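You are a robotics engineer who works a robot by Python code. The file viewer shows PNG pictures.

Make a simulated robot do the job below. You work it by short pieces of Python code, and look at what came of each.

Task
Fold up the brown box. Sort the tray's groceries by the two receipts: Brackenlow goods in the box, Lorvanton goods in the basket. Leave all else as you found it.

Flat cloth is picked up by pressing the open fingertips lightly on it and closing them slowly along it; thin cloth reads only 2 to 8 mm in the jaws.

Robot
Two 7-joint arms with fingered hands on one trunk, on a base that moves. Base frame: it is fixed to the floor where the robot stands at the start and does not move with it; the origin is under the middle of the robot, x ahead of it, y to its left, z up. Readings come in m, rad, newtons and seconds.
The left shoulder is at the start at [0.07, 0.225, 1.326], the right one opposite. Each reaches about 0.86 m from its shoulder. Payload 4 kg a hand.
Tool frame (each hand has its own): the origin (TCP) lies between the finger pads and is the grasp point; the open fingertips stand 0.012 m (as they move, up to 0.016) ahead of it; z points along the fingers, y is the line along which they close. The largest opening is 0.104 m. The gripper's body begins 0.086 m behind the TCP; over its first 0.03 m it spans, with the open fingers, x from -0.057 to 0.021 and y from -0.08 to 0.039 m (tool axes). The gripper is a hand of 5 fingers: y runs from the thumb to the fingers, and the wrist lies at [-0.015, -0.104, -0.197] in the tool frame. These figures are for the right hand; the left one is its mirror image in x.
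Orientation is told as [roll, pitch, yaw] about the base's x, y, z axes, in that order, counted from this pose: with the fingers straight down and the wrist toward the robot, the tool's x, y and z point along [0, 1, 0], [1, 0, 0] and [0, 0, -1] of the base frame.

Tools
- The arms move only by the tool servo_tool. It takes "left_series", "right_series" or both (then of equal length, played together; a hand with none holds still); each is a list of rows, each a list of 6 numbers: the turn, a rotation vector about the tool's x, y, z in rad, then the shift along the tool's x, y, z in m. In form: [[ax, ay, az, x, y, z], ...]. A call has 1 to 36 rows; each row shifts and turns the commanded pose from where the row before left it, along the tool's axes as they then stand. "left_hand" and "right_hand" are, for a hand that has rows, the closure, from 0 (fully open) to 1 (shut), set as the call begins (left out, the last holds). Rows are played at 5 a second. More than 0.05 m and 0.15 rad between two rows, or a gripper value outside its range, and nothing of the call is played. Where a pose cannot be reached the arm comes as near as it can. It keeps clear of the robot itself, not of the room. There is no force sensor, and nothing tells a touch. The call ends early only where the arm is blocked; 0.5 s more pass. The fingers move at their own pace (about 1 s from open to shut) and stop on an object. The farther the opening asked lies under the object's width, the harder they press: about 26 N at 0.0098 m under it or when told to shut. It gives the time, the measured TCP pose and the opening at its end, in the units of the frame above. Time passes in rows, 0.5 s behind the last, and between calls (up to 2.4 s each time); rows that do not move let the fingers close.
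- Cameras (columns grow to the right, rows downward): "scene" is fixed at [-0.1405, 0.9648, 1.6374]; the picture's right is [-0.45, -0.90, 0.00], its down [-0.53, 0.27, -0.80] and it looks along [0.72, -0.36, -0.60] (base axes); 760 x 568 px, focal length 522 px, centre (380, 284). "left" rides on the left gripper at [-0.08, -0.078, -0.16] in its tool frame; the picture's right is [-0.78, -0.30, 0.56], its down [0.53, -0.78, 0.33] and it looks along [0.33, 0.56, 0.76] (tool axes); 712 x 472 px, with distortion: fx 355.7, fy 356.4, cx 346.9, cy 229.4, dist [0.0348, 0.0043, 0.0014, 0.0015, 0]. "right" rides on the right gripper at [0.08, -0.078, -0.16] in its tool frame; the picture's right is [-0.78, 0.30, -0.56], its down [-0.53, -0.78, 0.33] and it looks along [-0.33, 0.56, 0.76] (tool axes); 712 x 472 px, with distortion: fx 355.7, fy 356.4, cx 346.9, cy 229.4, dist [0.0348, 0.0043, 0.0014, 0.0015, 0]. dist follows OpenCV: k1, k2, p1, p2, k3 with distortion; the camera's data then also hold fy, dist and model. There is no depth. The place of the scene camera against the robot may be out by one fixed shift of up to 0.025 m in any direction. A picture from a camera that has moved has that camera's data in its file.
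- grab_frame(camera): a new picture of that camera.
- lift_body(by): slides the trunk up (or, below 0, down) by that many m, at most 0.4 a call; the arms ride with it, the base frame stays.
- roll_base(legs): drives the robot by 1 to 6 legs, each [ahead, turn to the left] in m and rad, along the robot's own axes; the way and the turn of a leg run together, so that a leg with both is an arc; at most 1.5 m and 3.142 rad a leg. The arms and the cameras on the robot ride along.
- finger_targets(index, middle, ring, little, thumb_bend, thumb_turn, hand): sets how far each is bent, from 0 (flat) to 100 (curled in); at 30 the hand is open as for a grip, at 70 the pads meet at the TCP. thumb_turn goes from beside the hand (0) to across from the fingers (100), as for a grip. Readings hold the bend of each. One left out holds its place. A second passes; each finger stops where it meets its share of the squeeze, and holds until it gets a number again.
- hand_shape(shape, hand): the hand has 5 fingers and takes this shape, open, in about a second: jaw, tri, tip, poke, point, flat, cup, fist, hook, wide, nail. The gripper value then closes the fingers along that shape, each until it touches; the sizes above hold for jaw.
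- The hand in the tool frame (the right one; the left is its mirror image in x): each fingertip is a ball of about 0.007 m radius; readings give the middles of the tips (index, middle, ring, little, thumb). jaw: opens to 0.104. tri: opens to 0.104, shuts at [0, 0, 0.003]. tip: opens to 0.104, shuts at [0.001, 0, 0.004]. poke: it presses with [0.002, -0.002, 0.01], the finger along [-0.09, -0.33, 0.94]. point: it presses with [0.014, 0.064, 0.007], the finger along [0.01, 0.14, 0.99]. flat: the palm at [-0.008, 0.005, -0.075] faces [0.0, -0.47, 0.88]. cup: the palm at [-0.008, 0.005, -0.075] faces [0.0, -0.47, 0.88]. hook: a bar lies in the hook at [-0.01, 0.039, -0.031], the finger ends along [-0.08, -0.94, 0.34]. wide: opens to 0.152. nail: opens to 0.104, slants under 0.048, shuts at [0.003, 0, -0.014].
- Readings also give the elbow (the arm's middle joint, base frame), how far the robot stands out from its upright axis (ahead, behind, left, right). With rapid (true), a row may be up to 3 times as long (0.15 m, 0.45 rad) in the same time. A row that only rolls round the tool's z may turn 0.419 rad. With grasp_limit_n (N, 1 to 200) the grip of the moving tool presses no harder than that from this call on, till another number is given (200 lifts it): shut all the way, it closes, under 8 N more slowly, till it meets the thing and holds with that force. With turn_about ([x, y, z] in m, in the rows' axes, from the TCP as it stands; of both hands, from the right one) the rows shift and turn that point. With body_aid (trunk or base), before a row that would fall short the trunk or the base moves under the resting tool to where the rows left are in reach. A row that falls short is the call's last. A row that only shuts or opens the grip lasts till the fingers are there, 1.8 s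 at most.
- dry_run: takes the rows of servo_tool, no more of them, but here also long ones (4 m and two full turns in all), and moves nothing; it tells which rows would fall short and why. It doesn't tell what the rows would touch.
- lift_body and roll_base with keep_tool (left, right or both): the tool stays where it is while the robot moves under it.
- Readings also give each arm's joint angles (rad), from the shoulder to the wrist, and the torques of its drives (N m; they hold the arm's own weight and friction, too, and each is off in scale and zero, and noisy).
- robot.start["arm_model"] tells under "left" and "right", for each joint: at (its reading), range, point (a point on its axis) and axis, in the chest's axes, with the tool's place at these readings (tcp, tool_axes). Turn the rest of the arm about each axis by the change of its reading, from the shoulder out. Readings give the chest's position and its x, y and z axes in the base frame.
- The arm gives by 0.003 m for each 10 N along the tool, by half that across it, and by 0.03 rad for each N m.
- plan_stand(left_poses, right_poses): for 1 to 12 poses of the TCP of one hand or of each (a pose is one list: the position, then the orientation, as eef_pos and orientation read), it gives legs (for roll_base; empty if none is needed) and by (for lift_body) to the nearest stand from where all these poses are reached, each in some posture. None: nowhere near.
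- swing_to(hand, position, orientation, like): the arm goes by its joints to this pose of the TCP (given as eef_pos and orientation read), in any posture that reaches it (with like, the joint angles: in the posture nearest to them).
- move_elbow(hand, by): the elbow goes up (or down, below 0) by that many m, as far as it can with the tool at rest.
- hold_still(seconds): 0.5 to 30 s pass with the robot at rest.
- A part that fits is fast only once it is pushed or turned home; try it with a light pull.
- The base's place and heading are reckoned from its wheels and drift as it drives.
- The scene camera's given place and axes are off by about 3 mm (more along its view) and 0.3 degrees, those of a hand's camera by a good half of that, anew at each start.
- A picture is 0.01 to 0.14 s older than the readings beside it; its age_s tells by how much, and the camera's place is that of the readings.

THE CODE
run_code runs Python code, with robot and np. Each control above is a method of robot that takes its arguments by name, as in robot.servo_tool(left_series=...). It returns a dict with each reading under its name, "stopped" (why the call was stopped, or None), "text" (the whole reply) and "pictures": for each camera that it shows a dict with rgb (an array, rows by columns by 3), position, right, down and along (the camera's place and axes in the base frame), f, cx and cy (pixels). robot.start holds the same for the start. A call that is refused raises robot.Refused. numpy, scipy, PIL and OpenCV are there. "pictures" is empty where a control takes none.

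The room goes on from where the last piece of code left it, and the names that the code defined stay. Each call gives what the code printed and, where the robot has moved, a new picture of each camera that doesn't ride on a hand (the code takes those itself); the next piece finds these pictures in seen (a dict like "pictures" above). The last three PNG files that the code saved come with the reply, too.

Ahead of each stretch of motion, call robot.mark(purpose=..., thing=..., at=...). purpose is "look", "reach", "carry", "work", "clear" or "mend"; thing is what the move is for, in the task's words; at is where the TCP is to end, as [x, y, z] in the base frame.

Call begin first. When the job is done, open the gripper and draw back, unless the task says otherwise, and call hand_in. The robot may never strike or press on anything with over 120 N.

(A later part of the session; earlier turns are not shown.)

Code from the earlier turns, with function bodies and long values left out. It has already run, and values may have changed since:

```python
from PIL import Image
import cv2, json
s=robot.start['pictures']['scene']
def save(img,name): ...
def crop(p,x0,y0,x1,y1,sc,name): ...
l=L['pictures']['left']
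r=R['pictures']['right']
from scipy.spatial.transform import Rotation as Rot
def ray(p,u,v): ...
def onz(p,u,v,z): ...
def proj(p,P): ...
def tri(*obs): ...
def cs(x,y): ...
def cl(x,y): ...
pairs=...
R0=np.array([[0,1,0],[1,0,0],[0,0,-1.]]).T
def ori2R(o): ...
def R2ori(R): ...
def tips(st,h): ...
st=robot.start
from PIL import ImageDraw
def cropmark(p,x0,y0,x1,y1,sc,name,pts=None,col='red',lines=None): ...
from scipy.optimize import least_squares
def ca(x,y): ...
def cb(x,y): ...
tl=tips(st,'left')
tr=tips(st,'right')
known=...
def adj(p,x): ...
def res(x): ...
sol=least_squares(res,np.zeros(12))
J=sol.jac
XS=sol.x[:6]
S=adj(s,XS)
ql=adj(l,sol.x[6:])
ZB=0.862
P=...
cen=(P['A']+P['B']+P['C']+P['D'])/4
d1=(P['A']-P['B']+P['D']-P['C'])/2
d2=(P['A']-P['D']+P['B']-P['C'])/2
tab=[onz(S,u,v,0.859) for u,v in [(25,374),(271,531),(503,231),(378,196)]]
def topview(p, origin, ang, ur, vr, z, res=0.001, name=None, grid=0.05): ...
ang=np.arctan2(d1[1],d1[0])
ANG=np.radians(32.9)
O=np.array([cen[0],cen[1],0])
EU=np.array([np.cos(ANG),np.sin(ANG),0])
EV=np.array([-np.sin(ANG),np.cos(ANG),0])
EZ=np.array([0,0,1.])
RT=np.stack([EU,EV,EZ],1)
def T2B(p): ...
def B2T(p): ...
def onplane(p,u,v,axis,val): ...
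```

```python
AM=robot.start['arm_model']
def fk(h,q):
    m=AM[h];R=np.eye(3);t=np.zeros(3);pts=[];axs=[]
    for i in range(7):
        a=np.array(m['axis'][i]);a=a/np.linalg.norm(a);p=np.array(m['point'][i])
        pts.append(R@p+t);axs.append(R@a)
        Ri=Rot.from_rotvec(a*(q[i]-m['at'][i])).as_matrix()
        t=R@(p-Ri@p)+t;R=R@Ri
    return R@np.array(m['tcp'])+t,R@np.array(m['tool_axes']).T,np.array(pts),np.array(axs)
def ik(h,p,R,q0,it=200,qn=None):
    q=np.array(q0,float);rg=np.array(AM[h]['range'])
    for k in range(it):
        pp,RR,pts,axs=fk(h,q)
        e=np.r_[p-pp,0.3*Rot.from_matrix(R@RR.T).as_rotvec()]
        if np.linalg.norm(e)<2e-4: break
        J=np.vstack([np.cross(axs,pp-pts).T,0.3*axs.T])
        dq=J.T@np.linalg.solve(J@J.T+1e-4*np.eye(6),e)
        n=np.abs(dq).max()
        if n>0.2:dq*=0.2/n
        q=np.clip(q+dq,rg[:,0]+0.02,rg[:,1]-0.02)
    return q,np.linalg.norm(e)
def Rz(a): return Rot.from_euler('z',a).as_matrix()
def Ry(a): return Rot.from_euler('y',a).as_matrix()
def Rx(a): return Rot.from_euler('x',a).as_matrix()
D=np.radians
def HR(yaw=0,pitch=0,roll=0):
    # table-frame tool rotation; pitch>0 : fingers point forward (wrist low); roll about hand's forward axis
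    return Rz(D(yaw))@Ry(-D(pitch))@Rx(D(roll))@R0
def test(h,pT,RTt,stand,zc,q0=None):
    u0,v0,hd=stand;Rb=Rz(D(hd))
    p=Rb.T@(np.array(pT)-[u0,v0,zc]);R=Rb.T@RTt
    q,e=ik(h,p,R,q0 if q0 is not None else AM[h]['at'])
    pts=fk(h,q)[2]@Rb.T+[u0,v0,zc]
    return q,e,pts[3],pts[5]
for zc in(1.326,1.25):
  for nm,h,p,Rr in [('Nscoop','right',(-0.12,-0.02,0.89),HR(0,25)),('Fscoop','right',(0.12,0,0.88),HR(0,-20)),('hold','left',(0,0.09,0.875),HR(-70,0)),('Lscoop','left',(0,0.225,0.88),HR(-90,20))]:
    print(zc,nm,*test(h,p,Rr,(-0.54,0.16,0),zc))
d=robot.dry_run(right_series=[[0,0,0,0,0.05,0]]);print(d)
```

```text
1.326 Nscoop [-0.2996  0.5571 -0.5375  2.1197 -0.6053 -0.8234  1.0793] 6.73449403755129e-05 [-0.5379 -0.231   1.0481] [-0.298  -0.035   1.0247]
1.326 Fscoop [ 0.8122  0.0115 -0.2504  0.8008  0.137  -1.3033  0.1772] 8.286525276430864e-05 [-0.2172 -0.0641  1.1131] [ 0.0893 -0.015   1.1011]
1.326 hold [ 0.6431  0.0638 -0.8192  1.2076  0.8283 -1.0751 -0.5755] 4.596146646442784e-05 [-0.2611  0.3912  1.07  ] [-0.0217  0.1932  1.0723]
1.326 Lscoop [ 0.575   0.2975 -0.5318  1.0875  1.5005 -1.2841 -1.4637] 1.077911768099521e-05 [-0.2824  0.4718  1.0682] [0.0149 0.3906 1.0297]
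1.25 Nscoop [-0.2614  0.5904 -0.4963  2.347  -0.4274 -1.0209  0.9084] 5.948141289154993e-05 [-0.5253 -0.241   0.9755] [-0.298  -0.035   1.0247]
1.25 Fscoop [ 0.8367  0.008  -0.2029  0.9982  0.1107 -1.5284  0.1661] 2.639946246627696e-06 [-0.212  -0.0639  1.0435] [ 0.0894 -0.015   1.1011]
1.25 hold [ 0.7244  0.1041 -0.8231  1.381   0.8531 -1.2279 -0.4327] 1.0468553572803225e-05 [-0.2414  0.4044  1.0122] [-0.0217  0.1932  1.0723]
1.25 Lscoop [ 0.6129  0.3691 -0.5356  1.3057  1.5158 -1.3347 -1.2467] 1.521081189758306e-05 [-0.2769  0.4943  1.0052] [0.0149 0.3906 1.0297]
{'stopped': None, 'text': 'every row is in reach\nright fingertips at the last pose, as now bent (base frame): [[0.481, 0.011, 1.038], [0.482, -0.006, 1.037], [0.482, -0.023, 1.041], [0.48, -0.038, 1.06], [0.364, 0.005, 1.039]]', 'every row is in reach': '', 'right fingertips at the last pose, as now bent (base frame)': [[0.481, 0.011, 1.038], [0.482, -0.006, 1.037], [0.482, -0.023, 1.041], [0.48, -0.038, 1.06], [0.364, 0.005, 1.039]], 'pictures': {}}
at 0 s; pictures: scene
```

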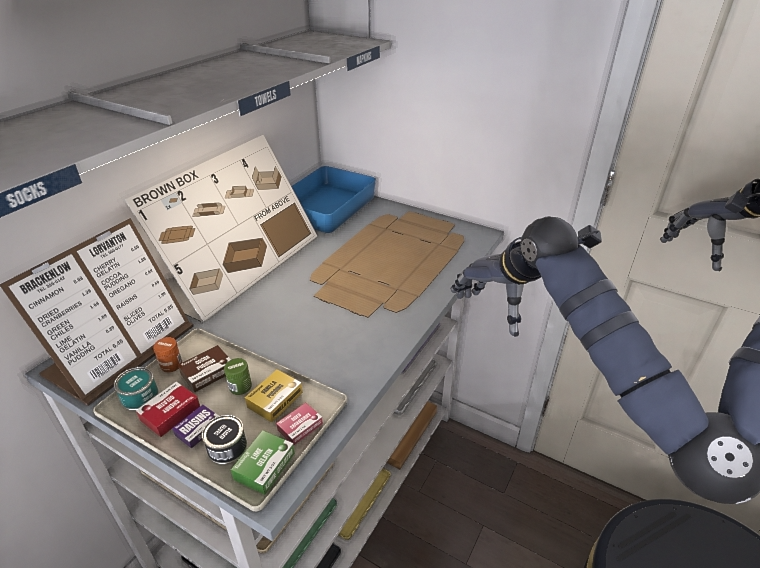

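```python
ST=dict(robot.start)
def upd(r):
    for k,v in r.items():
        if k not in('pictures','text'): ST[k]=v
    return r
def show(r,keys=()):
    print('t',r.get('t'),'stopped',r.get('stopped'))
    for h in('left','right'):
        if h+'_eef_pos' in r:
            Rr=RT.T@ori2R(r[h+'_orientation'])
            print(h,'T',B2T(r[h+'_eef_pos']),'rpyT',np.degrees(R2ori(Rr)).round(1),'open',r[h+'_opening'],r[h+'_shape'],'elbow',B2T(r[h+'_elbow']).round(3))
            print('   q',r[h+'_joint angles'],'tau',r[h+'_joint torques'])
    b=r['robot x, y, heading'];print('base',B2T([b[0],b[1],0])[:2],np.degrees(b[2]-ANG).round(2),'chest z',r['chest position'][2])
du,dv=-0.54+0.9598,0.20-0.1078
ch=np.arctan2(dv,du);Lc=np.hypot(du,dv);arc=Lc*ch/np.sin(ch)
robot.mark(purpose='reach',thing='brown box',at=list(T2B([-0.166,0.205,1.04])))
r_=upd(robot.roll_base(legs=[[0,float(ANG+2*ch)],[float(arc),float(-2*ch)]]));show(r_);print(r_['text'])
def grab(c):
    p=robot.grab_frame(camera=c)['pictures'][c]
    return p
l1=grab('left');r1=grab('right');s1=grab('scene');save(l1['rgb'],'l.png');save(r1['rgb'],'r.png')
print({k:v for k,v in s1.items() if k!='rgb'})
```

```text
t 5.6 stopped None
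left T [-0.1461  0.6757  1.0473] rpyT [-0.   0.1 -0.3] open 0.1036 jaw elbow [-0.539  0.678  1.123]
   q [-0.407, 0.84, 0.689, 2.082, 1.031, -1.353, -0.005] tau [4.49, 15.93, 6.83, 4.31, 0.0, 1.05, 0.15]
right T [-0.167   0.199   1.0405] rpyT [ 0.   0.1 -0.4] open 0.1037 jaw elbow [-0.404  0.023  1.007]
   q [0.178, -0.11, -0.84, 2.274, -0.452, -1.981, 0.569] tau [6.79, -5.48, 0.43, 5.25, -0.37, 0.65, -0.04]
base [-0.5416  0.1987] -0.24 chest z 1.3254
t: 5.6
left_eef_pos: [0.3747, 0.9187, 1.0473]
left_orientation: [0.0, 0.001, 0.569]
left_opening: 0.1036
left_shape: jaw
left_bend: [30.0, 30.0, 30.0, 30.0, 30.0, 97.0]
left_fingertips: [[-0.0061, 0.0576, 0.0022], [0.0112, 0.0594, 0.0048], [0.0274, 0.0597, -0.0001], [0.0429, 0.0568, -0.0184], [0.0002, -0.0589, 0.0018]]
left_joint angles: [-0.407, 0.84, 0.689, 2.082, 1.031, -1.353, -0.005]
left_joint torques: [4.49, 15.93, 6.83, 4.31, 0.0, 1.05, 0.15]
left_elbow: [0.0434, 0.7073, 1.1228]
right_eef_pos: [0.6161, 0.5072, 1.0405]
right_orientation: [0.0, 0.002, 0.568]
right_opening: 0.1037
right_shape: jaw
right_bend: [30.0, 30.0, 30.0, 30.0, 30.0, 97.0]
right_fingertips: [[0.0065, 0.0584, 0.0033], [-0.0116, 0.0588, 0.0045], [-0.0276, 0.0584, -0.0001], [-0.0428, 0.0572, -0.0187], [0.0, -0.0592, 0.002]]
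right_joint angles: [0.178, -0.11, -0.84, 2.274, -0.452, -1.981, 0.569]
right_joint torques: [6.79, -5.48, 0.43, 5.25, -0.37, 0.65, -0.04]
right_elbow: [0.5129, 0.2312, 1.0069]
trunk travel left (down, up): [-0.821, 0.119]
robot x, y, heading: [0.3017, 0.3034, 0.57]
stands out: [0.469, 0.27, 0.558, 0.308]
chest position: [0.3041, 0.3024, 1.3254]
chest axes: [[0.8423, 0.539, -0.0012], [-0.539, 0.8423, -0.0001], [0.001, 0.0007, 1.0]]
{'position': array([-0.1405,  0.9648,  1.6374]), 'right': array([-0.4454, -0.8953,  0.    ]), 'down': array([-0.5336,  0.2655, -0.803 ]), 'along': array([ 0.7189, -0.3577, -0.596 ]), 'f': 521.9, 'cx': 380.0, 'cy': 284.0, 'age_s': 0.048}
at 6 s; pictures: scene, l.png, r.png
```

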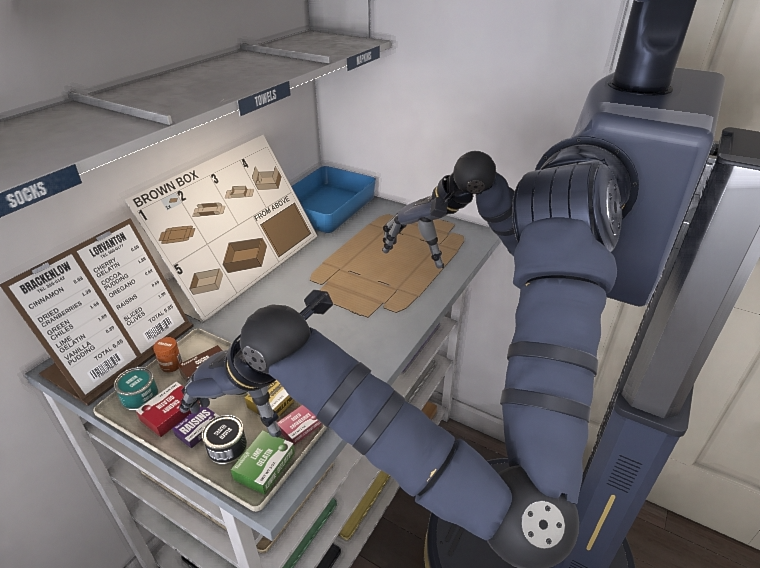

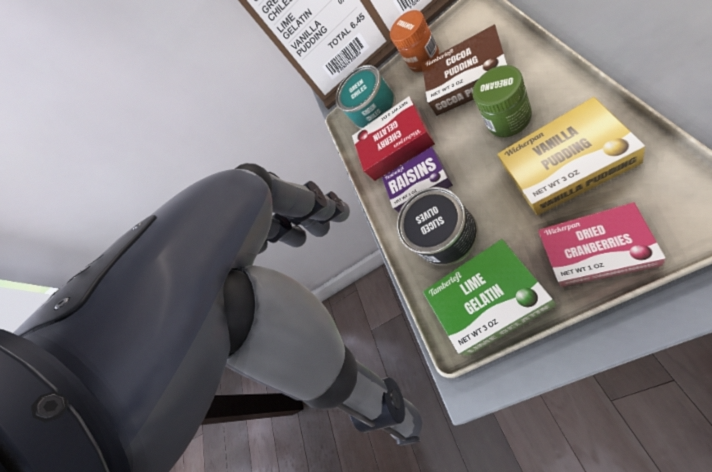

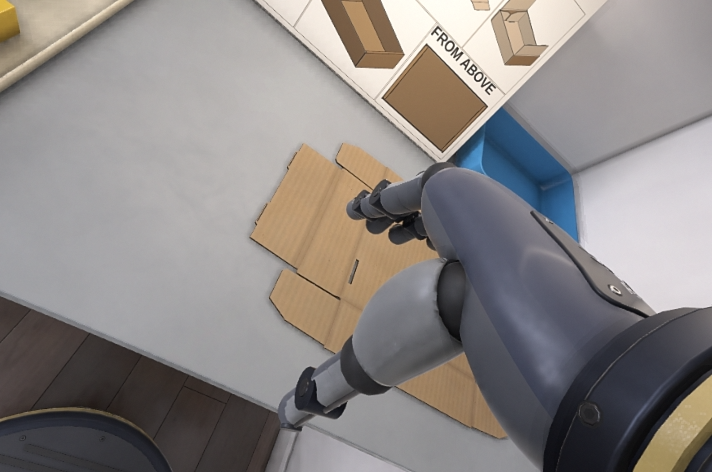

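```python
pts=np.array([P[k] for k in('A','B','e1','e2','o1','o2')])
cropmark(r1,235,130,415,360,5,'a.png',pts)
cropmark(r1,380,340,540,460,6,'b.png',np.array([P[k] for k in('o3','C')]))
cropmark(s1,370,140,500,280,7,'c.png',None)
S1=adj(s1,XS)
cropmark(S1,370,140,500,280,7,'c.png',tips(ST,'right'))
```

```text
at 6 s; pictures: a.png, b.png, c.png
```

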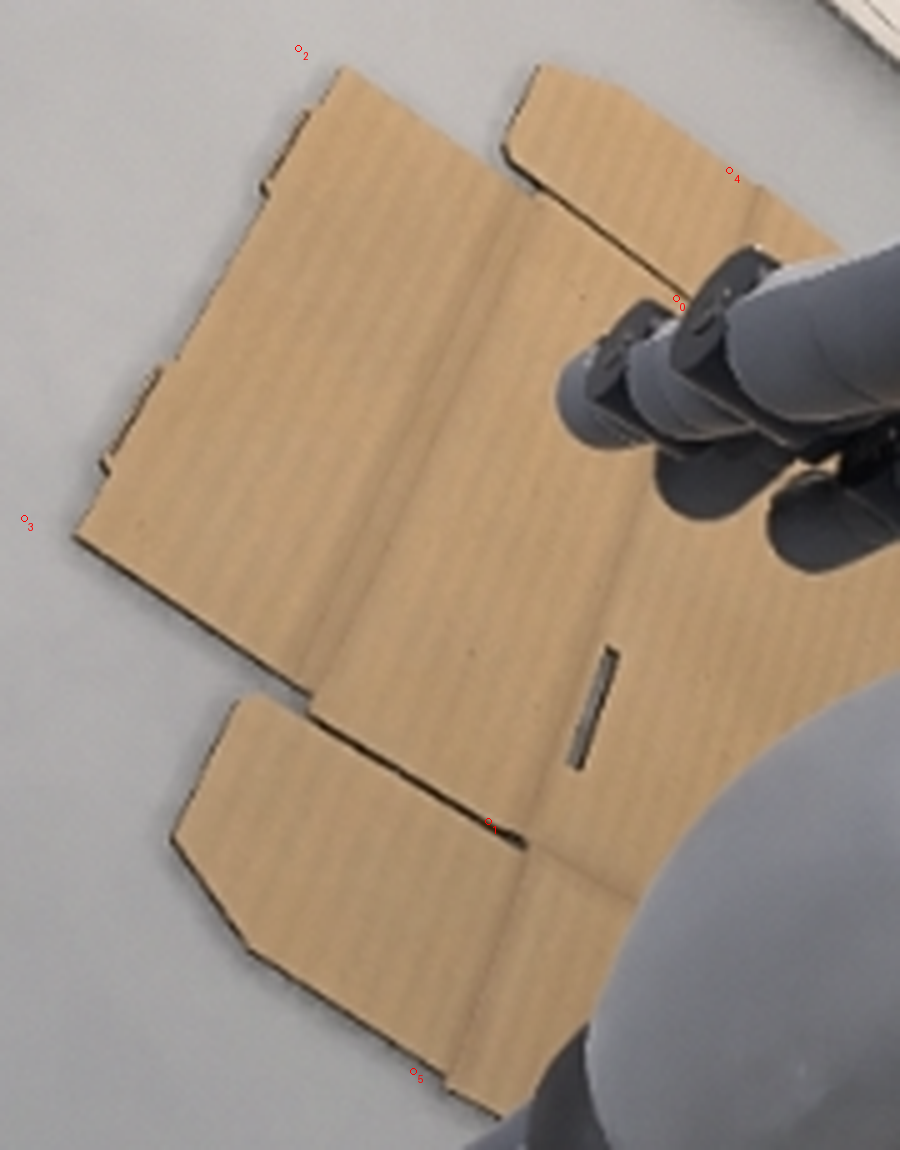

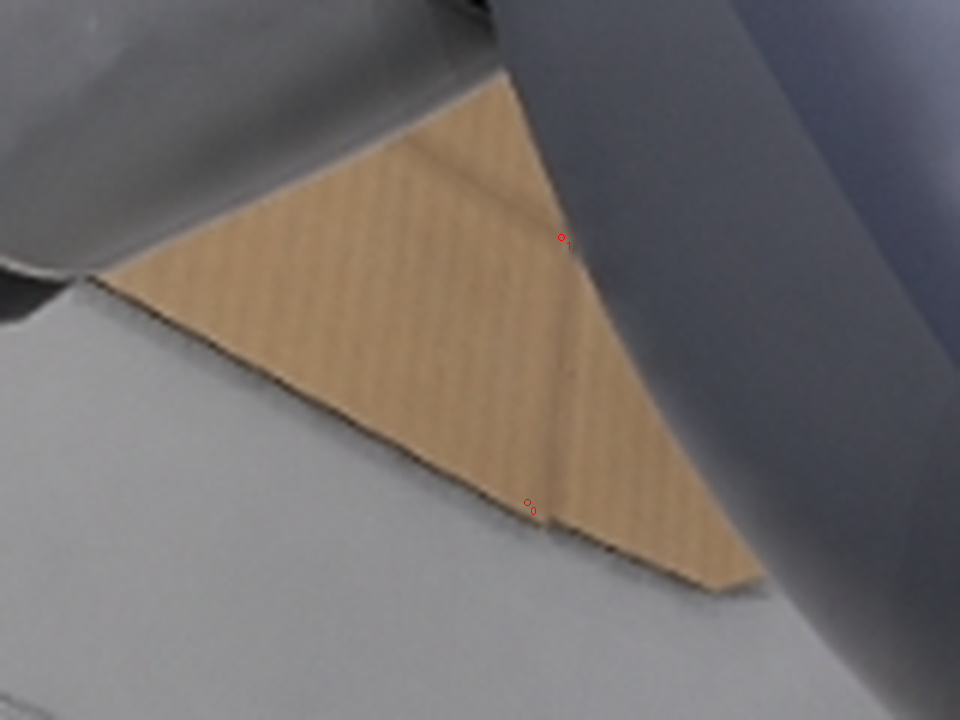

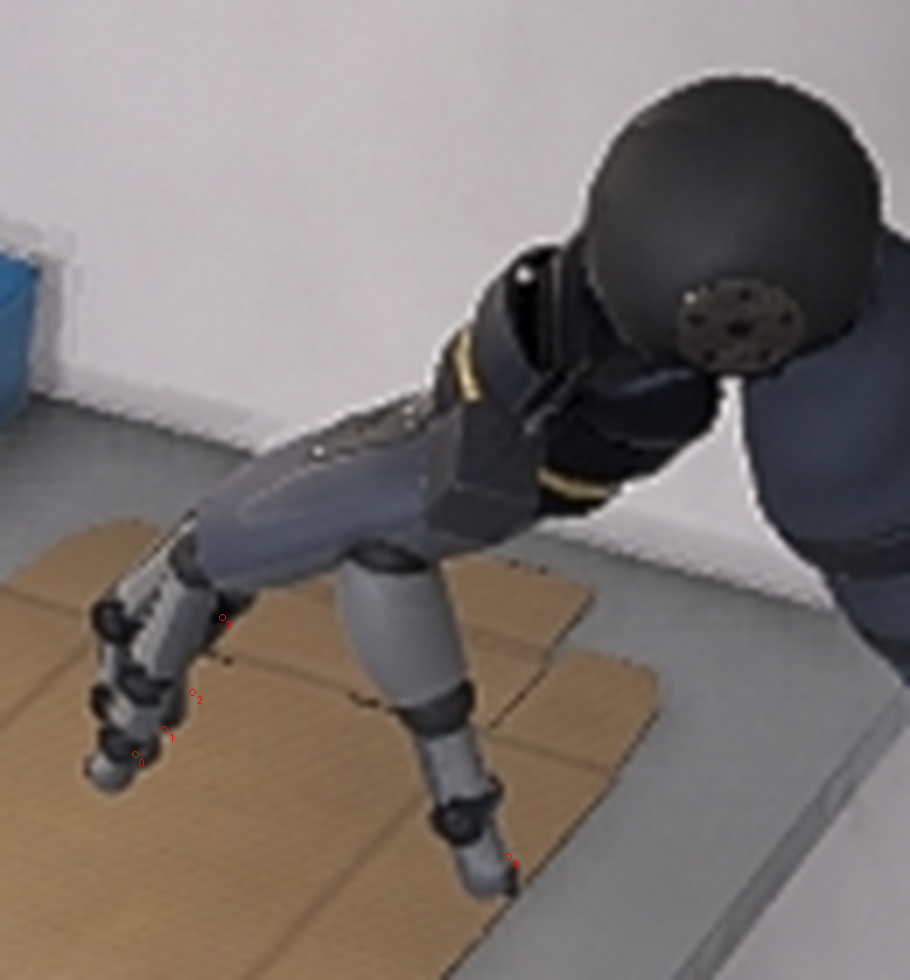

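```python
crop(l1,320,0,560,200,5,'a.png')
crop(l1,380,170,700,400,4,'b.png')
crop(s1,160,290,340,450,6,'c.png')
```

```text
at 6 s; pictures: a.png, b.png, c.png
```

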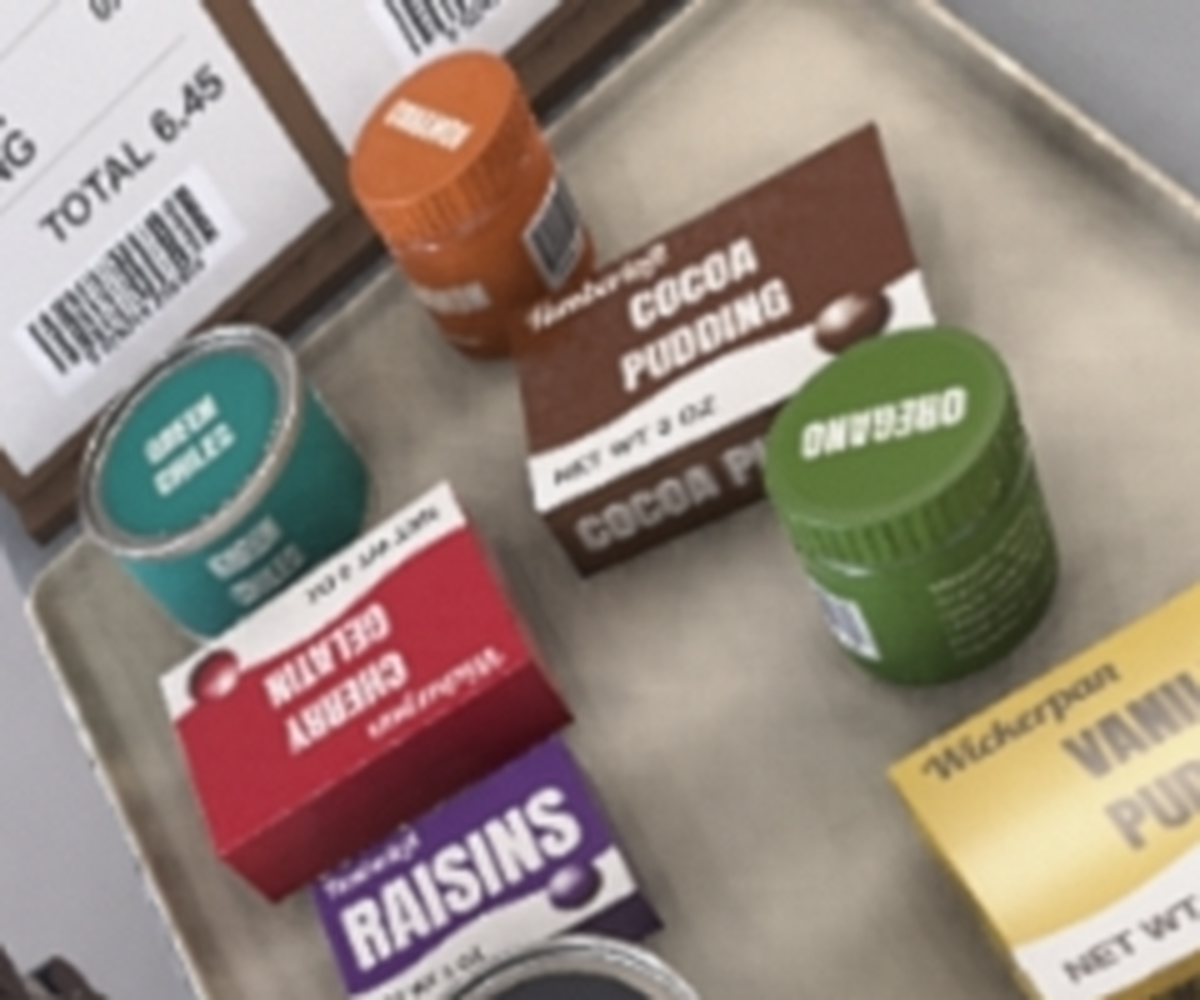

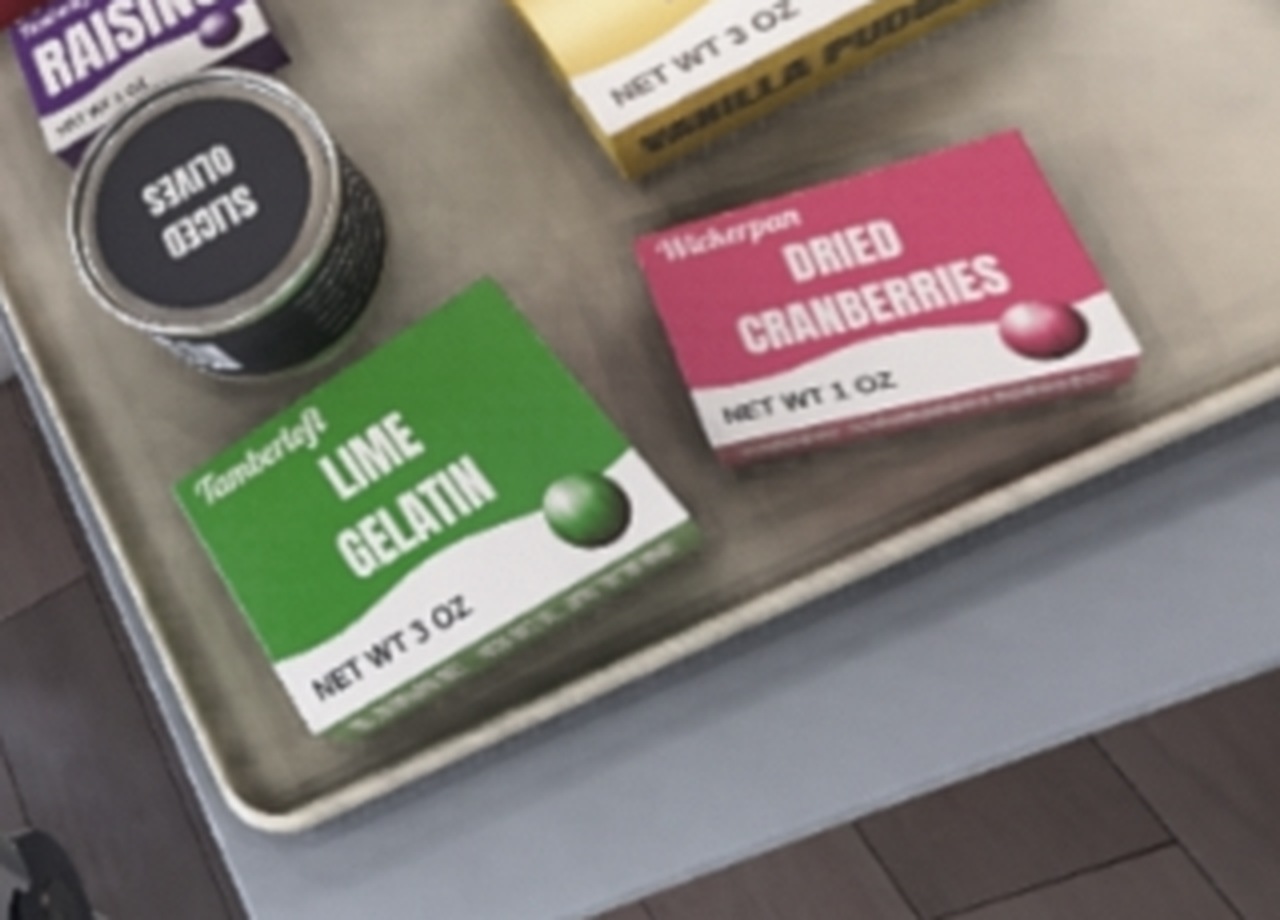

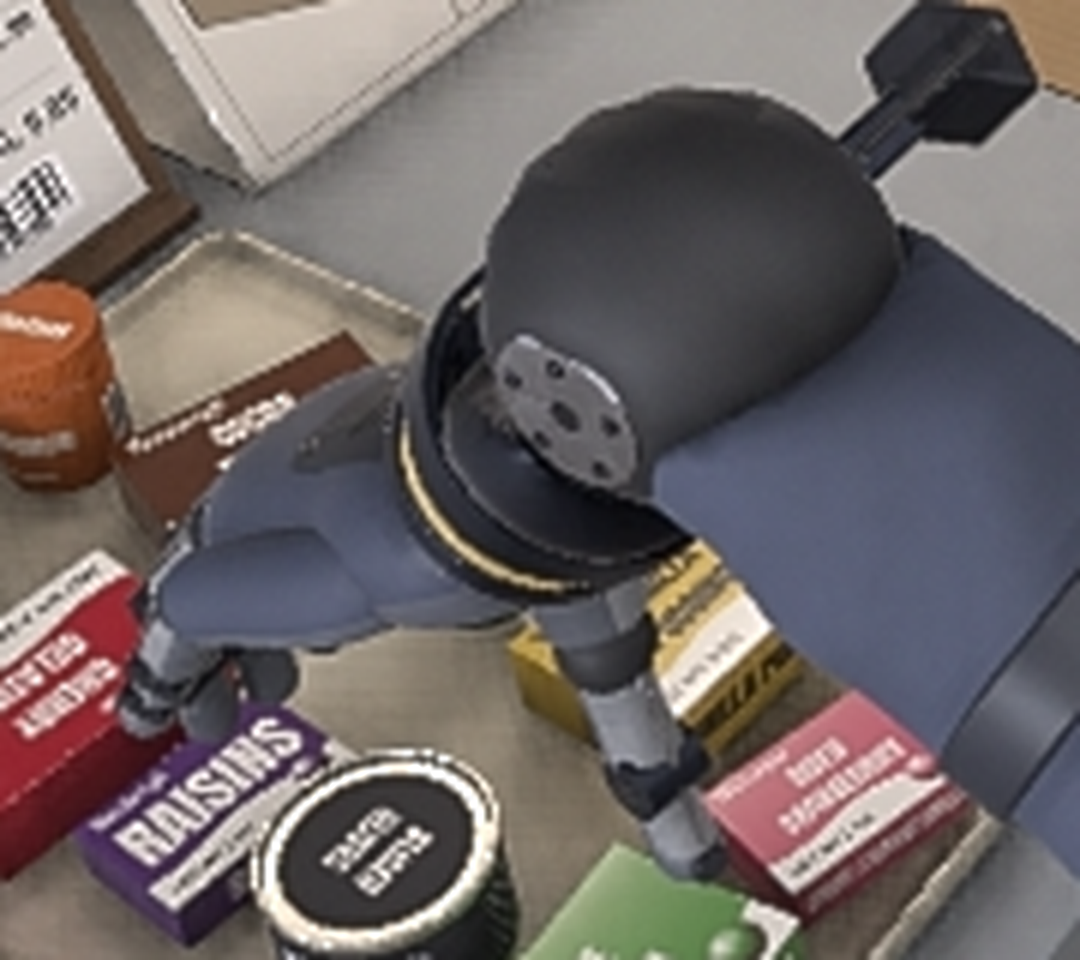

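```python
def C(x0,y0,sc): return lambda x,y:(x0+x/sc-.5,y0+y/sc-.5)
st_=C(90,320,4.5);la=C(320,0,5);lb=C(380,170,4);ra=C(235,130,5);rb=C(380,340,6)
obs={}
def ob(n,c,uv): obs.setdefault(n,[]).append((c,uv))
for k,(a,b) in pairs.items(): ob(k,'s',cs(*a));ob(k,'l0',cl(*b))
for k,uv in dict(cornernear=(526,845),earnear_out=(447,1085),earnear_tip=(173,835),earfar_tip2=(540,65),earfar_out=(760,186),slotnear=(594,708),e1=(342,66),e2=(76,535)).items(): ob(k,'r1',ra(*uv))
ob('e1','s',cs(143,636));ob('e2','s',cs(469,763));ob('o3','s',cs(1010,362));ob('o3','r1',rb(545,521))
G=dict(limeFL=((636,670),lb(170,488)),limeFR=((779,497),lb(487,276)),limeNR=((915,556),lb(692,517)),limeNL=((778,745),lb(314,737)),
cranFL=((838,459),lb(636,238)),cranFR=((972,371),lb(1017,128)),cranNR=((1046,440),lb(1141,351)),cranNL=((912,531),lb(713,447)),
vanFL=((696,350),la(888,770)),vanNL=((813,416),lb(607,137)),cocFR=((575,113),la(874,122)),cocNL=((457,282),la(538,512)),
cheFR=((386,277),la(446,481)),cheFL=((209,405),la(160,677)),cheNL=((305,485),la(221,853)),cheNR=((487,347),la(527,660)))
for k,(a,b) in G.items(): ob(k,'s',st_(*a));ob(k,'l1',b)
flat=[k for k in obs if k not in G and k!='card']
tl1=tips(ST,'left');tr1=tips(ST,'right');sa=C(370,140,7);sb=C(160,290,6)
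known1=[(tr1[0],sa(110,768)),(tr1[4],sa(485,870)),(tl1[4],sb(683,845)),(tl1[1],sb(268,675)),(tl1[2],sb(212,708))]
def adjcam(p,x):
    # mount error in camera's own axes
    M=np.stack([p['right'],p['down'],p['along']],1);return adj(p,np.r_[M@x[:3],M@x[3:6]])
def drift(p,d):
    q=dict(p);Rr=Rz(d[2]);c=np.array([0.3,0.3,0]);q['position']=Rr@(np.array(p['position'])-c)+c+[d[0],d[1],0]
    for k in('right','down','along'): q[k]=Rr@np.array(p[k])
    return q
def cams(x):
    s0=adj(s,x[:6]);return dict(s0=s0,s=drift(s0,x[18:21]),l0=drift(adjcam(l,x[6:12]),x[18:21]),l1=adjcam(l1,x[6:12]),r1=adjcam(r1,x[12:18]))
def res(x,ret=False):
    c=cams(x);out=[];X={}
    for P_,uv in known: out+=list((proj(c['s0'],P_)[0]-uv)/0.9)
    for P_,uv in known1: out+=list((proj(c['s'],P_)[0]-uv)/1.1)
    for k,o in obs.items():
        X[k],e=tri(*[(c[n],*uv) for n,uv in o])
        for n,uv in o: out+=list((proj(c[n],X[k])[0]-uv)/0.5)
    zs=np.array([X[k][2] for k in flat]);out+=list((zs-zs.mean())/0.0015)
    for g in('lime','cran','che'):
        z=np.array([X[k][2] for k in X if k.startswith(g)]);out+=list((z-z.mean())/0.001)
    out+=list(x[:3]/0.015)+list(x[3:6]/0.004)
    for i in(6,12): out+=list(x[i:i+3]/0.0015)+list(x[i+3:i+6]/0.003)
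    out+=list(x[18:21]/[0.01,0.01,0.02])
    return X if ret else np.array(out)
sol=least_squares(res,np.r_[XS,np.zeros(15)],loss='soft_l1');x=sol.x
print(x[:6],x[6:12],x[12:18],x[18:],np.sqrt(np.mean(sol.fun**2)),sep='\n')
X=res(x,True)
for k,v in X.items(): print(k,B2T(v))
XS=x[:6].copy();XL=x[6:12].copy();XR=x[12:18].copy();DR=x[18:21].copy()
def grab(c):
    p=robot.grab_frame(camera=c)['pictures'][c]
    return drift(adj(p,XS),DR) if c=='scene' else adjcam(p,XL if c=='left' else XR)
CC=cams(x)
```

```text
[-0.0022 -0.0012 -0.0147  0.0027  0.0048  0.0018]
[-0.0014  0.001   0.0021 -0.001  -0.0013  0.0009]
[-0.0001  0.0012 -0.0005 -0.0029  0.0007 -0.004 ]
[ 0.0047 -0.0081 -0.0083]
0.7237505884293203
slotfar [0.0422 0.101  0.862 ]
slotnear [-0.0427  0.1007  0.8605]
cornerfar [0.0826 0.1059 0.8609]
cornernear [-0.0826  0.1059  0.8593]
earnear_out [-0.1407  0.1062  0.8617]
earnear_tip [-0.1229  0.1823  0.8604]
earnear_tip2 [-0.0889  0.1821  0.8612]
earfar_tip [0.0848 0.1818 0.8614]
earfar_tip2 [0.1202 0.1812 0.8613]
earfar_out [0.1362 0.1045 0.8622]
card [0.2223 0.0093 0.8649]
e1 [0.074  0.2285 0.862 ]
e2 [-0.0763  0.229   0.8616]
o3 [-0.1413 -0.1245  0.8619]
limeFL [-0.104   0.6869  0.8977]
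limeFR [-0.0969  0.6037  0.8952]
limeNR [-0.1576  0.5985  0.8949]
limeNL [-0.1643  0.683   0.8949]
cranFL [-0.103   0.576   0.8908]
cranFR [-0.1191  0.5135  0.8879]
cranNR [-0.1617  0.5236  0.8828]
cranNL [-0.1471  0.588   0.8903]
vanFL [-0.0202  0.564   0.8931]
vanNL [-0.0841  0.5685  0.8971]
cocFR [0.1221 0.4863 0.8918]
cocNL [0.09   0.5865 0.8935]
cheFR [0.1184 0.5989 0.8924]
cheFL [0.124  0.6823 0.8956]
cheNL [0.0643 0.6884 0.8928]
cheNR [0.0526 0.6062 0.8959]
at 6 s; pictures: none, as the robot has not moved
```

```python
from scipy.spatial.transform import Slerp
from scipy.interpolate import PchipInterpolator
def meas(h): return B2T(ST[h+'_eef_pos']),RT.T@ori2R(ST[h+'_orientation'])
CMD={h:meas(h) for h in('left','right')}
def rows_from(start,poses):
    p,R=start;out=[]
    for p2,R2 in poses:
        out.append([float(a) for a in np.r_[Rot.from_matrix(R.T@R2).as_rotvec(),R.T@(np.array(p2)-p)]]);p,R=np.array(p2),R2
    return out
def path(start,wps,n=None,step=0.04,astep=0.13,ease=True):
    ps=np.array([start[0]]+[np.array(w[0],float) for w in wps]);Rs=Rot.from_matrix(np.array([start[1]]+[w[1] for w in wps]))
    seg=np.array([max(np.linalg.norm(ps[i+1]-ps[i])/step,(Rs[i].inv()*Rs[i+1]).magnitude()/astep,1e-3) for i in range(len(wps))])
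    t=np.r_[0,np.cumsum(seg)];f=PchipInterpolator(t,ps) if len(wps)>1 else (lambda x:ps[0]+np.outer(x/t[-1],ps[1]-ps[0]));sl=Slerp(t,Rs)
    m=n or max(1,int(np.ceil(t[-1]+(1 if ease and t[-1]>2 else 0))))
    while True:
        w=np.ones(m)
        if ease and m>3: w[0]=0.55;w[-1]=0.45
        x=np.clip(np.cumsum(w)/w.sum()*t[-1],0,t[-1]);out=list(zip(f(x),sl(x).as_matrix()))
        rw=np.array(rows_from(start,out))
        if np.linalg.norm(rw[:,:3],axis=1).max()<0.149 and np.linalg.norm(rw[:,3:],axis=1).max()<0.0495: return out
        m+=1
def play(left=None,right=None,lh=None,rh=None,dry=False,quiet=False,**kw):
    n=max(len(left or []),len(right or []));a={}
    for h,ps,g in(('left',left,lh),('right',right,rh)):
        if ps is None and g is not None: ps=[CMD[h]]
        if ps is None: continue
        ps=list(ps)+[ps[-1]]*(n-len(ps));a[h+'_series']=rows_from(CMD[h],ps)
        if g is not None and not dry: a[h+'_hand']=float(g)
    if dry:
        r=robot.dry_run(**a);print(r['text']);return r
    r=upd(robot.servo_tool(**a,**kw))
    for h,ps in(('left',left),('right',right)):
        if ps is not None: CMD[h]=(np.array(ps[-1][0],float),ps[-1][1])
    if not quiet: show(r)
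    for h in('left','right'):
        m=meas(h);e=m[0]-CMD[h][0];ea=Rot.from_matrix(m[1]@CMD[h][1].T).as_rotvec()
        if not quiet or np.linalg.norm(e)>0.004: print('  err',h,(e*1000).round(1),np.degrees(ea).round(1))
    if r['stopped'] or 'short' in r['text']: print('!!',r['text'][:600])
    return r
def both(wl,wr,**k):
    n=max(len(path(CMD['left'],wl,**k)),len(path(CMD['right'],wr,**k)))
    return path(CMD['left'],wl,n=n,**k),path(CMD['right'],wr,n=n,**k)
def mark(purpose,thing,pT): robot.mark(purpose=purpose,thing=thing,at=[float(a) for a in T2B(pT)])
def tipsT(h): return B2T(tips(ST,h))
def simq(h,poses,q0=None):
    q=np.array(ST[h+'_joint angles'] if q0 is None else q0);c=np.array(ST['chest position']);A=np.array(ST['chest axes']).T;out=[]
    for p,R in poses:
        q,e=ik(h,A.T@(T2B(p)-c),A.T@RT@R,q);pts=fk(h,q)[2];out.append((q.copy(),e,B2T(A@pts[3]+c),B2T(A@pts[5]+c)))
    return out
wl=[((-0.08,0.40,1.03),HR(-40)),((-0.018,0.16,0.95),HR(-85)),((-0.018,0.106,0.895),HR(-90))]
wr=[((-0.17,0.0,0.96),HR(0,15))]
pl,pr=both(wl,wr);print(len(pl))
play(pl,pr,dry=True)
print(simq('left',pl)[-1]);print(simq('right',pr)[-1])
print(T2B(pl[-1][0])+RT@pl[-1][1]@np.array(ST['left_fingertips'][0]))
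```

```text
17
every row is in reach
left fingertips at the last pose, as now bent (base frame): [[0.817, 0.459, 0.893], [0.832, 0.467, 0.892], [0.847, 0.475, 0.896], [0.857, 0.486, 0.915], [0.758, 0.56, 0.894]]
right fingertips at the last pose, as now bent (base frame): [[0.765, 0.375, 0.972], [0.775, 0.361, 0.972], [0.784, 0.346, 0.976], [0.786, 0.33, 0.993], [0.673, 0.308, 0.943]]
(array([ 0.7465,  0.0359, -0.8831,  1.1301,  1.0613, -1.1948, -0.893 ]), np.float64(6.324511391592987e-06), array([-0.2358,  0.4162,  1.0912]), array([-0.0031,  0.2104,  1.0923]))
(array([-0.3644,  0.6204, -0.4042,  2.4631, -0.2391, -1.1478,  0.793 ]), np.float64(0.00018370975406736942), array([-0.5527, -0.2141,  1.0638]), array([-0.3219, -0.0149,  1.1237]))
[0.8179 0.4583 0.8928]
at 6 s; pictures: scene
```

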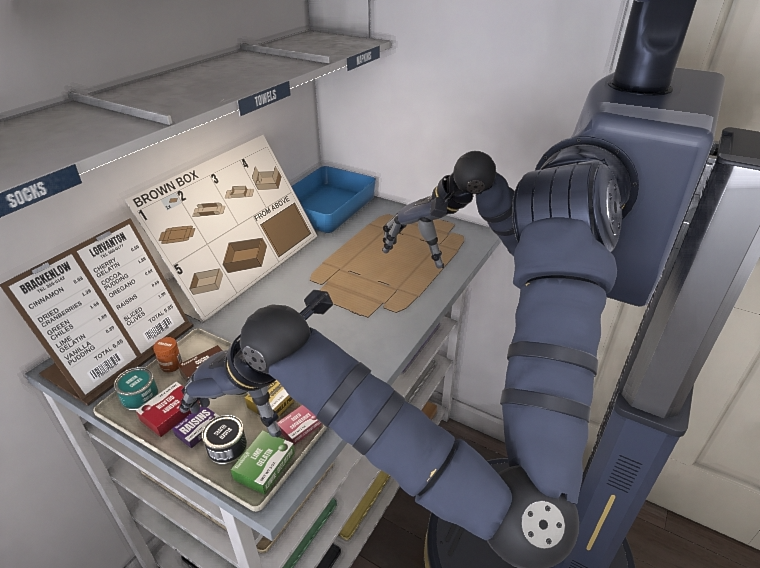

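```python
for tgt in [((-0.13,0.0,0.94),HR(0,0)),((-0.15,0.0,0.94),HR(0,5)),((-0.12,0.03,0.885),HR(0,15)),((-0.12,0.03,0.885),HR(0,30))]:
    pr=path(CMD['right'],[tgt]);print(simq('right',pr)[-1])
```

```text
(array([-0.1127,  0.3901, -0.2839,  2.2846,  0.0752, -1.4504,  0.4603]), np.float64(1.087933540954424e-06), array([-0.4878, -0.1493,  1.0179]), array([-0.2344, -0.015 ,  1.1373]))
(array([-0.2239,  0.482 , -0.3305,  2.3584, -0.0108, -1.3207,  0.5758]), np.float64(1.2085188742791967e-06), array([-0.5196, -0.176 ,  1.0332]), array([-0.2712, -0.015 ,  1.1275]))
(array([-0.2053,  0.4957, -0.5346,  2.1356, -0.3305, -1.0035,  0.8425]), np.float64(3.236269573697671e-06), array([-0.5158, -0.1768,  1.033 ]), array([-0.2719,  0.015 ,  1.0486]))
(array([-0.294 ,  0.5388, -0.6058,  2.0645, -0.8221, -0.7857,  1.2444]), np.float64(1.6461294686431358e-05), array([-0.5405, -0.1882,  1.044 ]), array([-0.3091,  0.0151,  1.0037]))
at 6 s; pictures: none, as the robot has not moved
```

```python
mark('reach','brown box',(-0.018,0.106,0.89))
r_=upd(robot.hand_shape(shape='nail',hand='right'));print(r_['right_fingertips'],r_['right_bend'],r_['right_opening'])
wl=[((-0.08,0.40,1.03),HR(-40)),((-0.018,0.16,0.95),HR(-85)),((-0.018,0.106,0.89),HR(-90))]
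wr=[((-0.13,0.0,0.945),HR(0,0))]
pl,pr=both(wl,wr)
r_=play(pl,pr,rh=0.58)
print(r_['right_fingertips'],r_['right_bend'],r_['right_opening'])
l2=grab('left');r2=grab('right');s2=grab('scene');save(l2['rgb'],'l.png');save(r2['rgb'],'r.png')
```

```text
[[0.0009, 0.0586, 0.0028], [-0.0087, -0.0039, -0.0427], [-0.0247, -0.0067, -0.0496], [-0.037, -0.0088, -0.0554], [0.0, -0.0592, 0.002]] [31.0, 90.0, 92.0, 92.0, 30.0, 97.0] 0.1036
t 10.4 stopped None
left T [-0.0185  0.1074  0.8903] rpyT [ -0.1   0.1 -90.1] open 0.1036 jaw elbow [-0.24   0.409  1.09 ]
   q [0.731, 0.023, -0.86, 1.11, 1.044, -1.197, -0.918] tau [15.24, -4.26, 5.53, 7.25, 0.46, 0.77, 0.13]
right T [-0.1304  0.0011  0.9444] rpyT [ 0.   0.  -0.4] open 0.0439 nail elbow [-0.477 -0.173  1.027]
   q [-0.08, 0.466, -0.34, 2.29, 0.096, -1.456, 0.552] tau [5.11, 4.39, 3.05, 6.19, -0.34, 0.72, -0.06]
base [-0.5418  0.1987] -0.24 chest z 1.3273
  err left [-0.5  1.4  0.3] [ 0.1  0.1 -0.1]
  err right [-0.4  1.1 -0.6] [-0.   0.  -0.4]
[[0.0006, 0.029, -0.0137], [-0.0088, -0.0041, -0.0469], [-0.0249, -0.0069, -0.0544], [-0.0377, -0.0079, -0.0626], [0.0008, -0.029, -0.0146]] [62.0, 93.0, 95.0, 96.0, 41.0, 100.0] 0.0439
at 10 s; pictures: scene, l.png, r.png
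```

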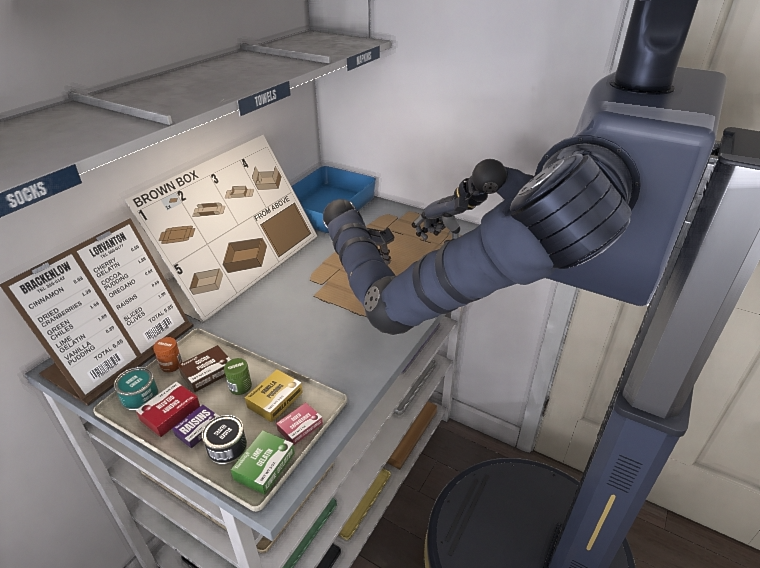

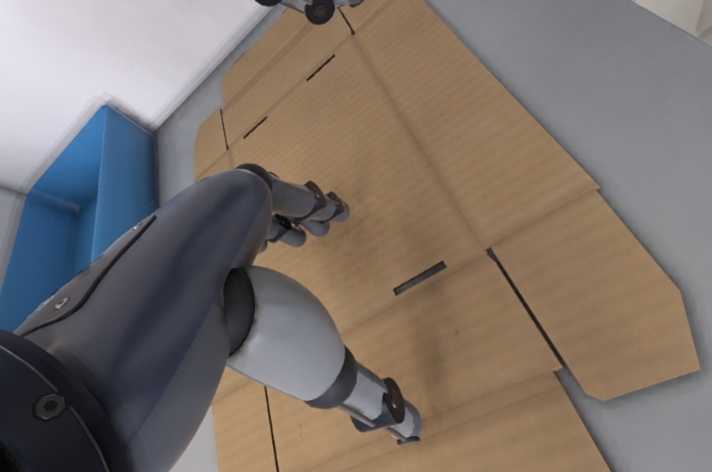

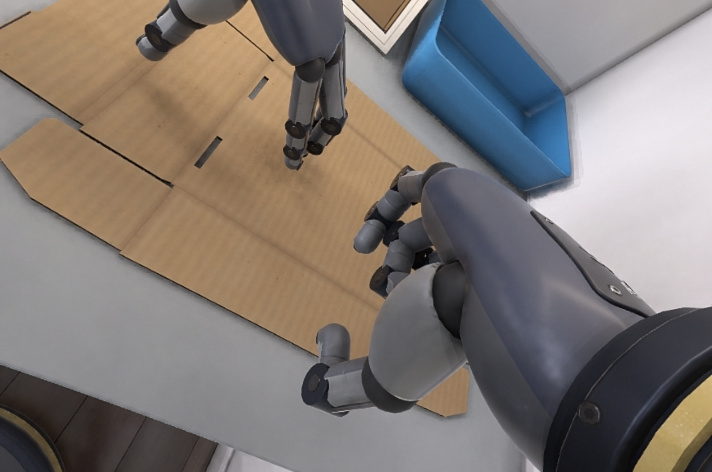

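```python
cropmark(r2,280,150,460,430,4,'a.png',tipsT('right')@RT.T+O)
cropmark(r2,110,0,360,200,5,'b.png',tipsT('left')@RT.T+O)
cropmark(s2,400,170,490,260,11,'c.png',tipsT('right')@RT.T+O)
```

```text
at 10 s; pictures: a.png, b.png, c.png
```

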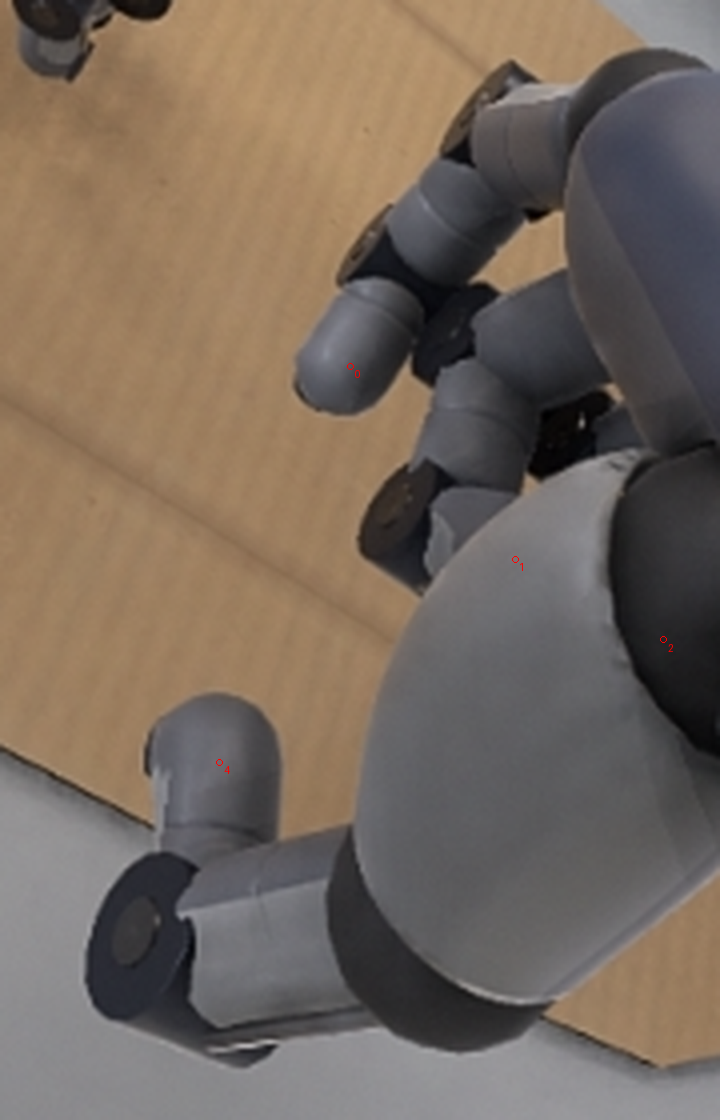

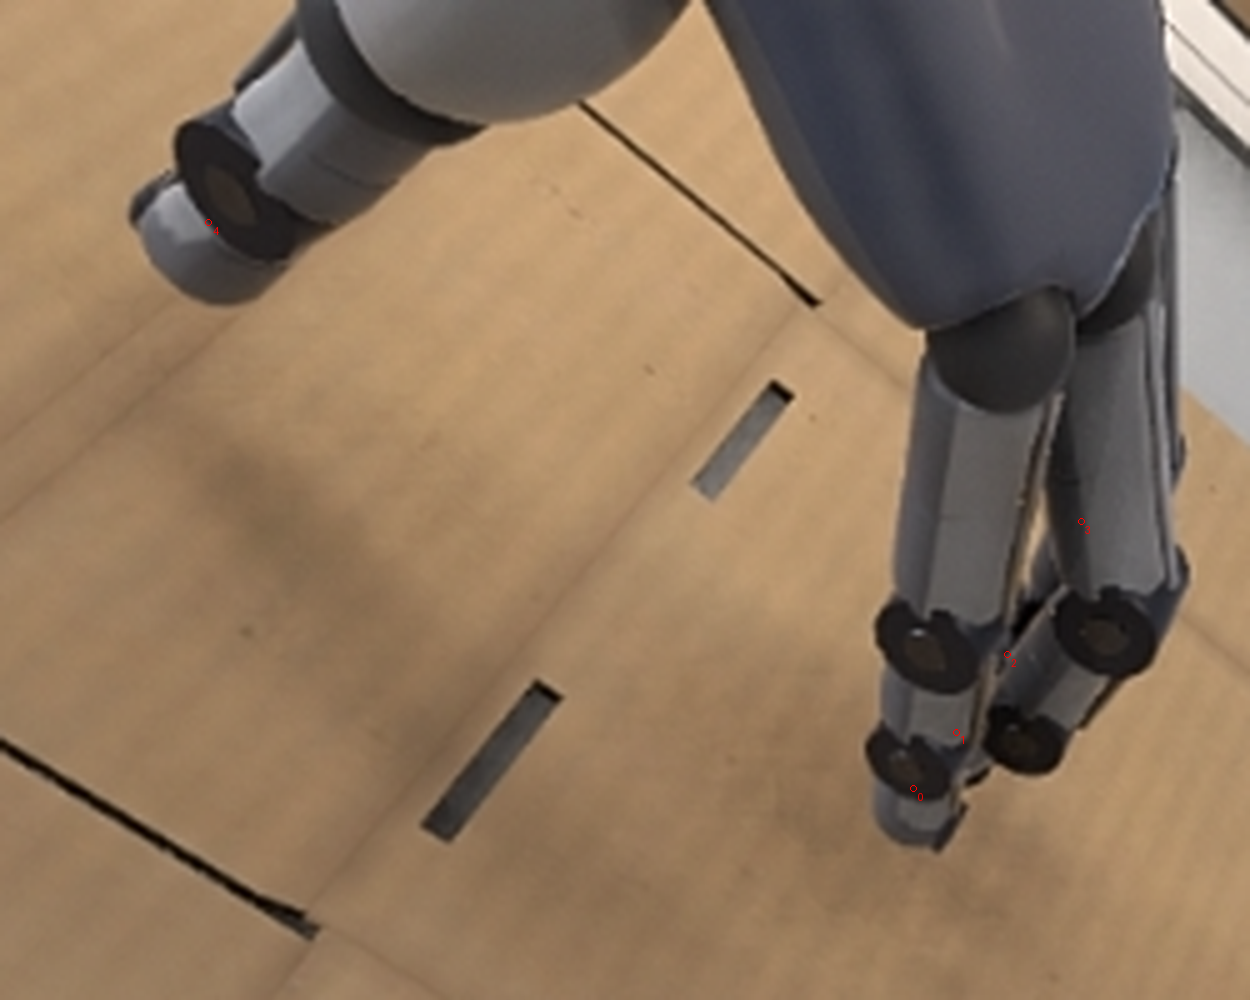

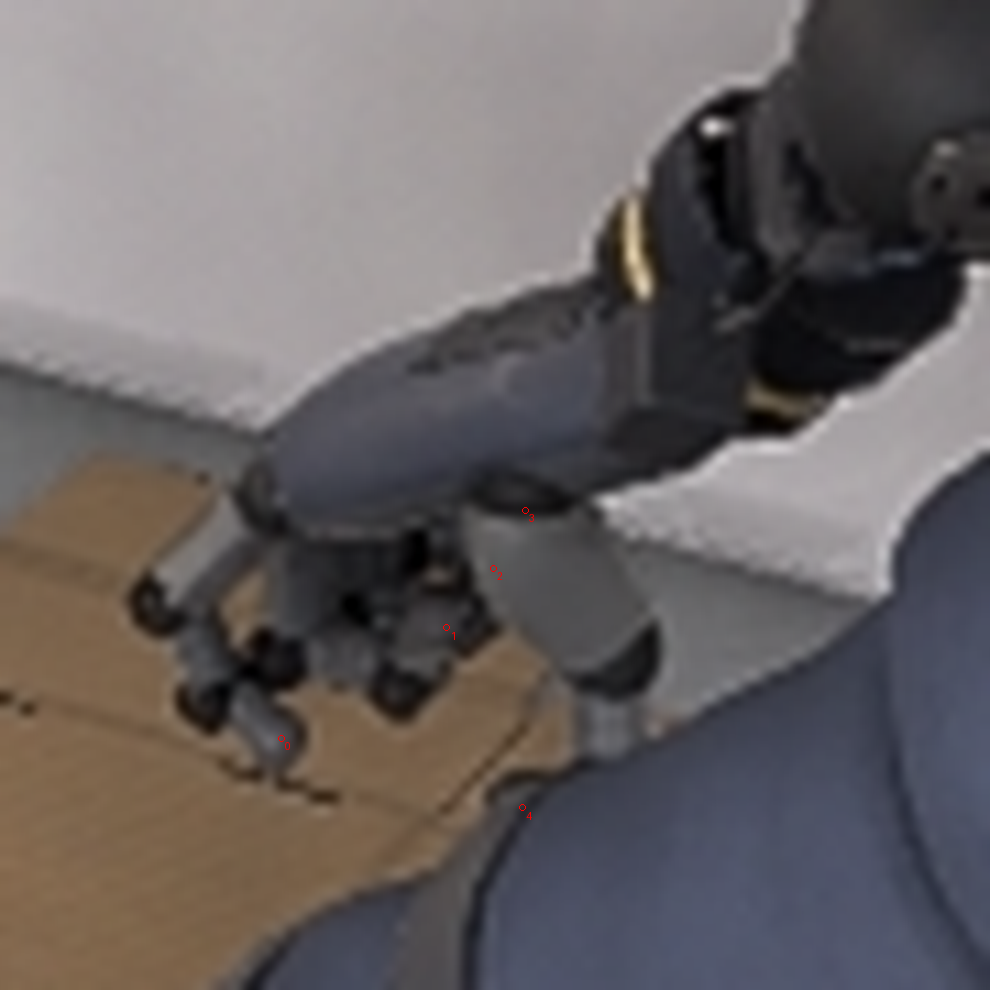

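```python
crop(r2,0,100,240,280,5,'a.png')
crop(l2,380,160,712,420,3.6,'b.png')
cropmark(l2,340,360,440,460,9,'c.png',tipsT('left')@RT.T+O)
```

```text
at 10 s; pictures: a.png, b.png, c.png
```

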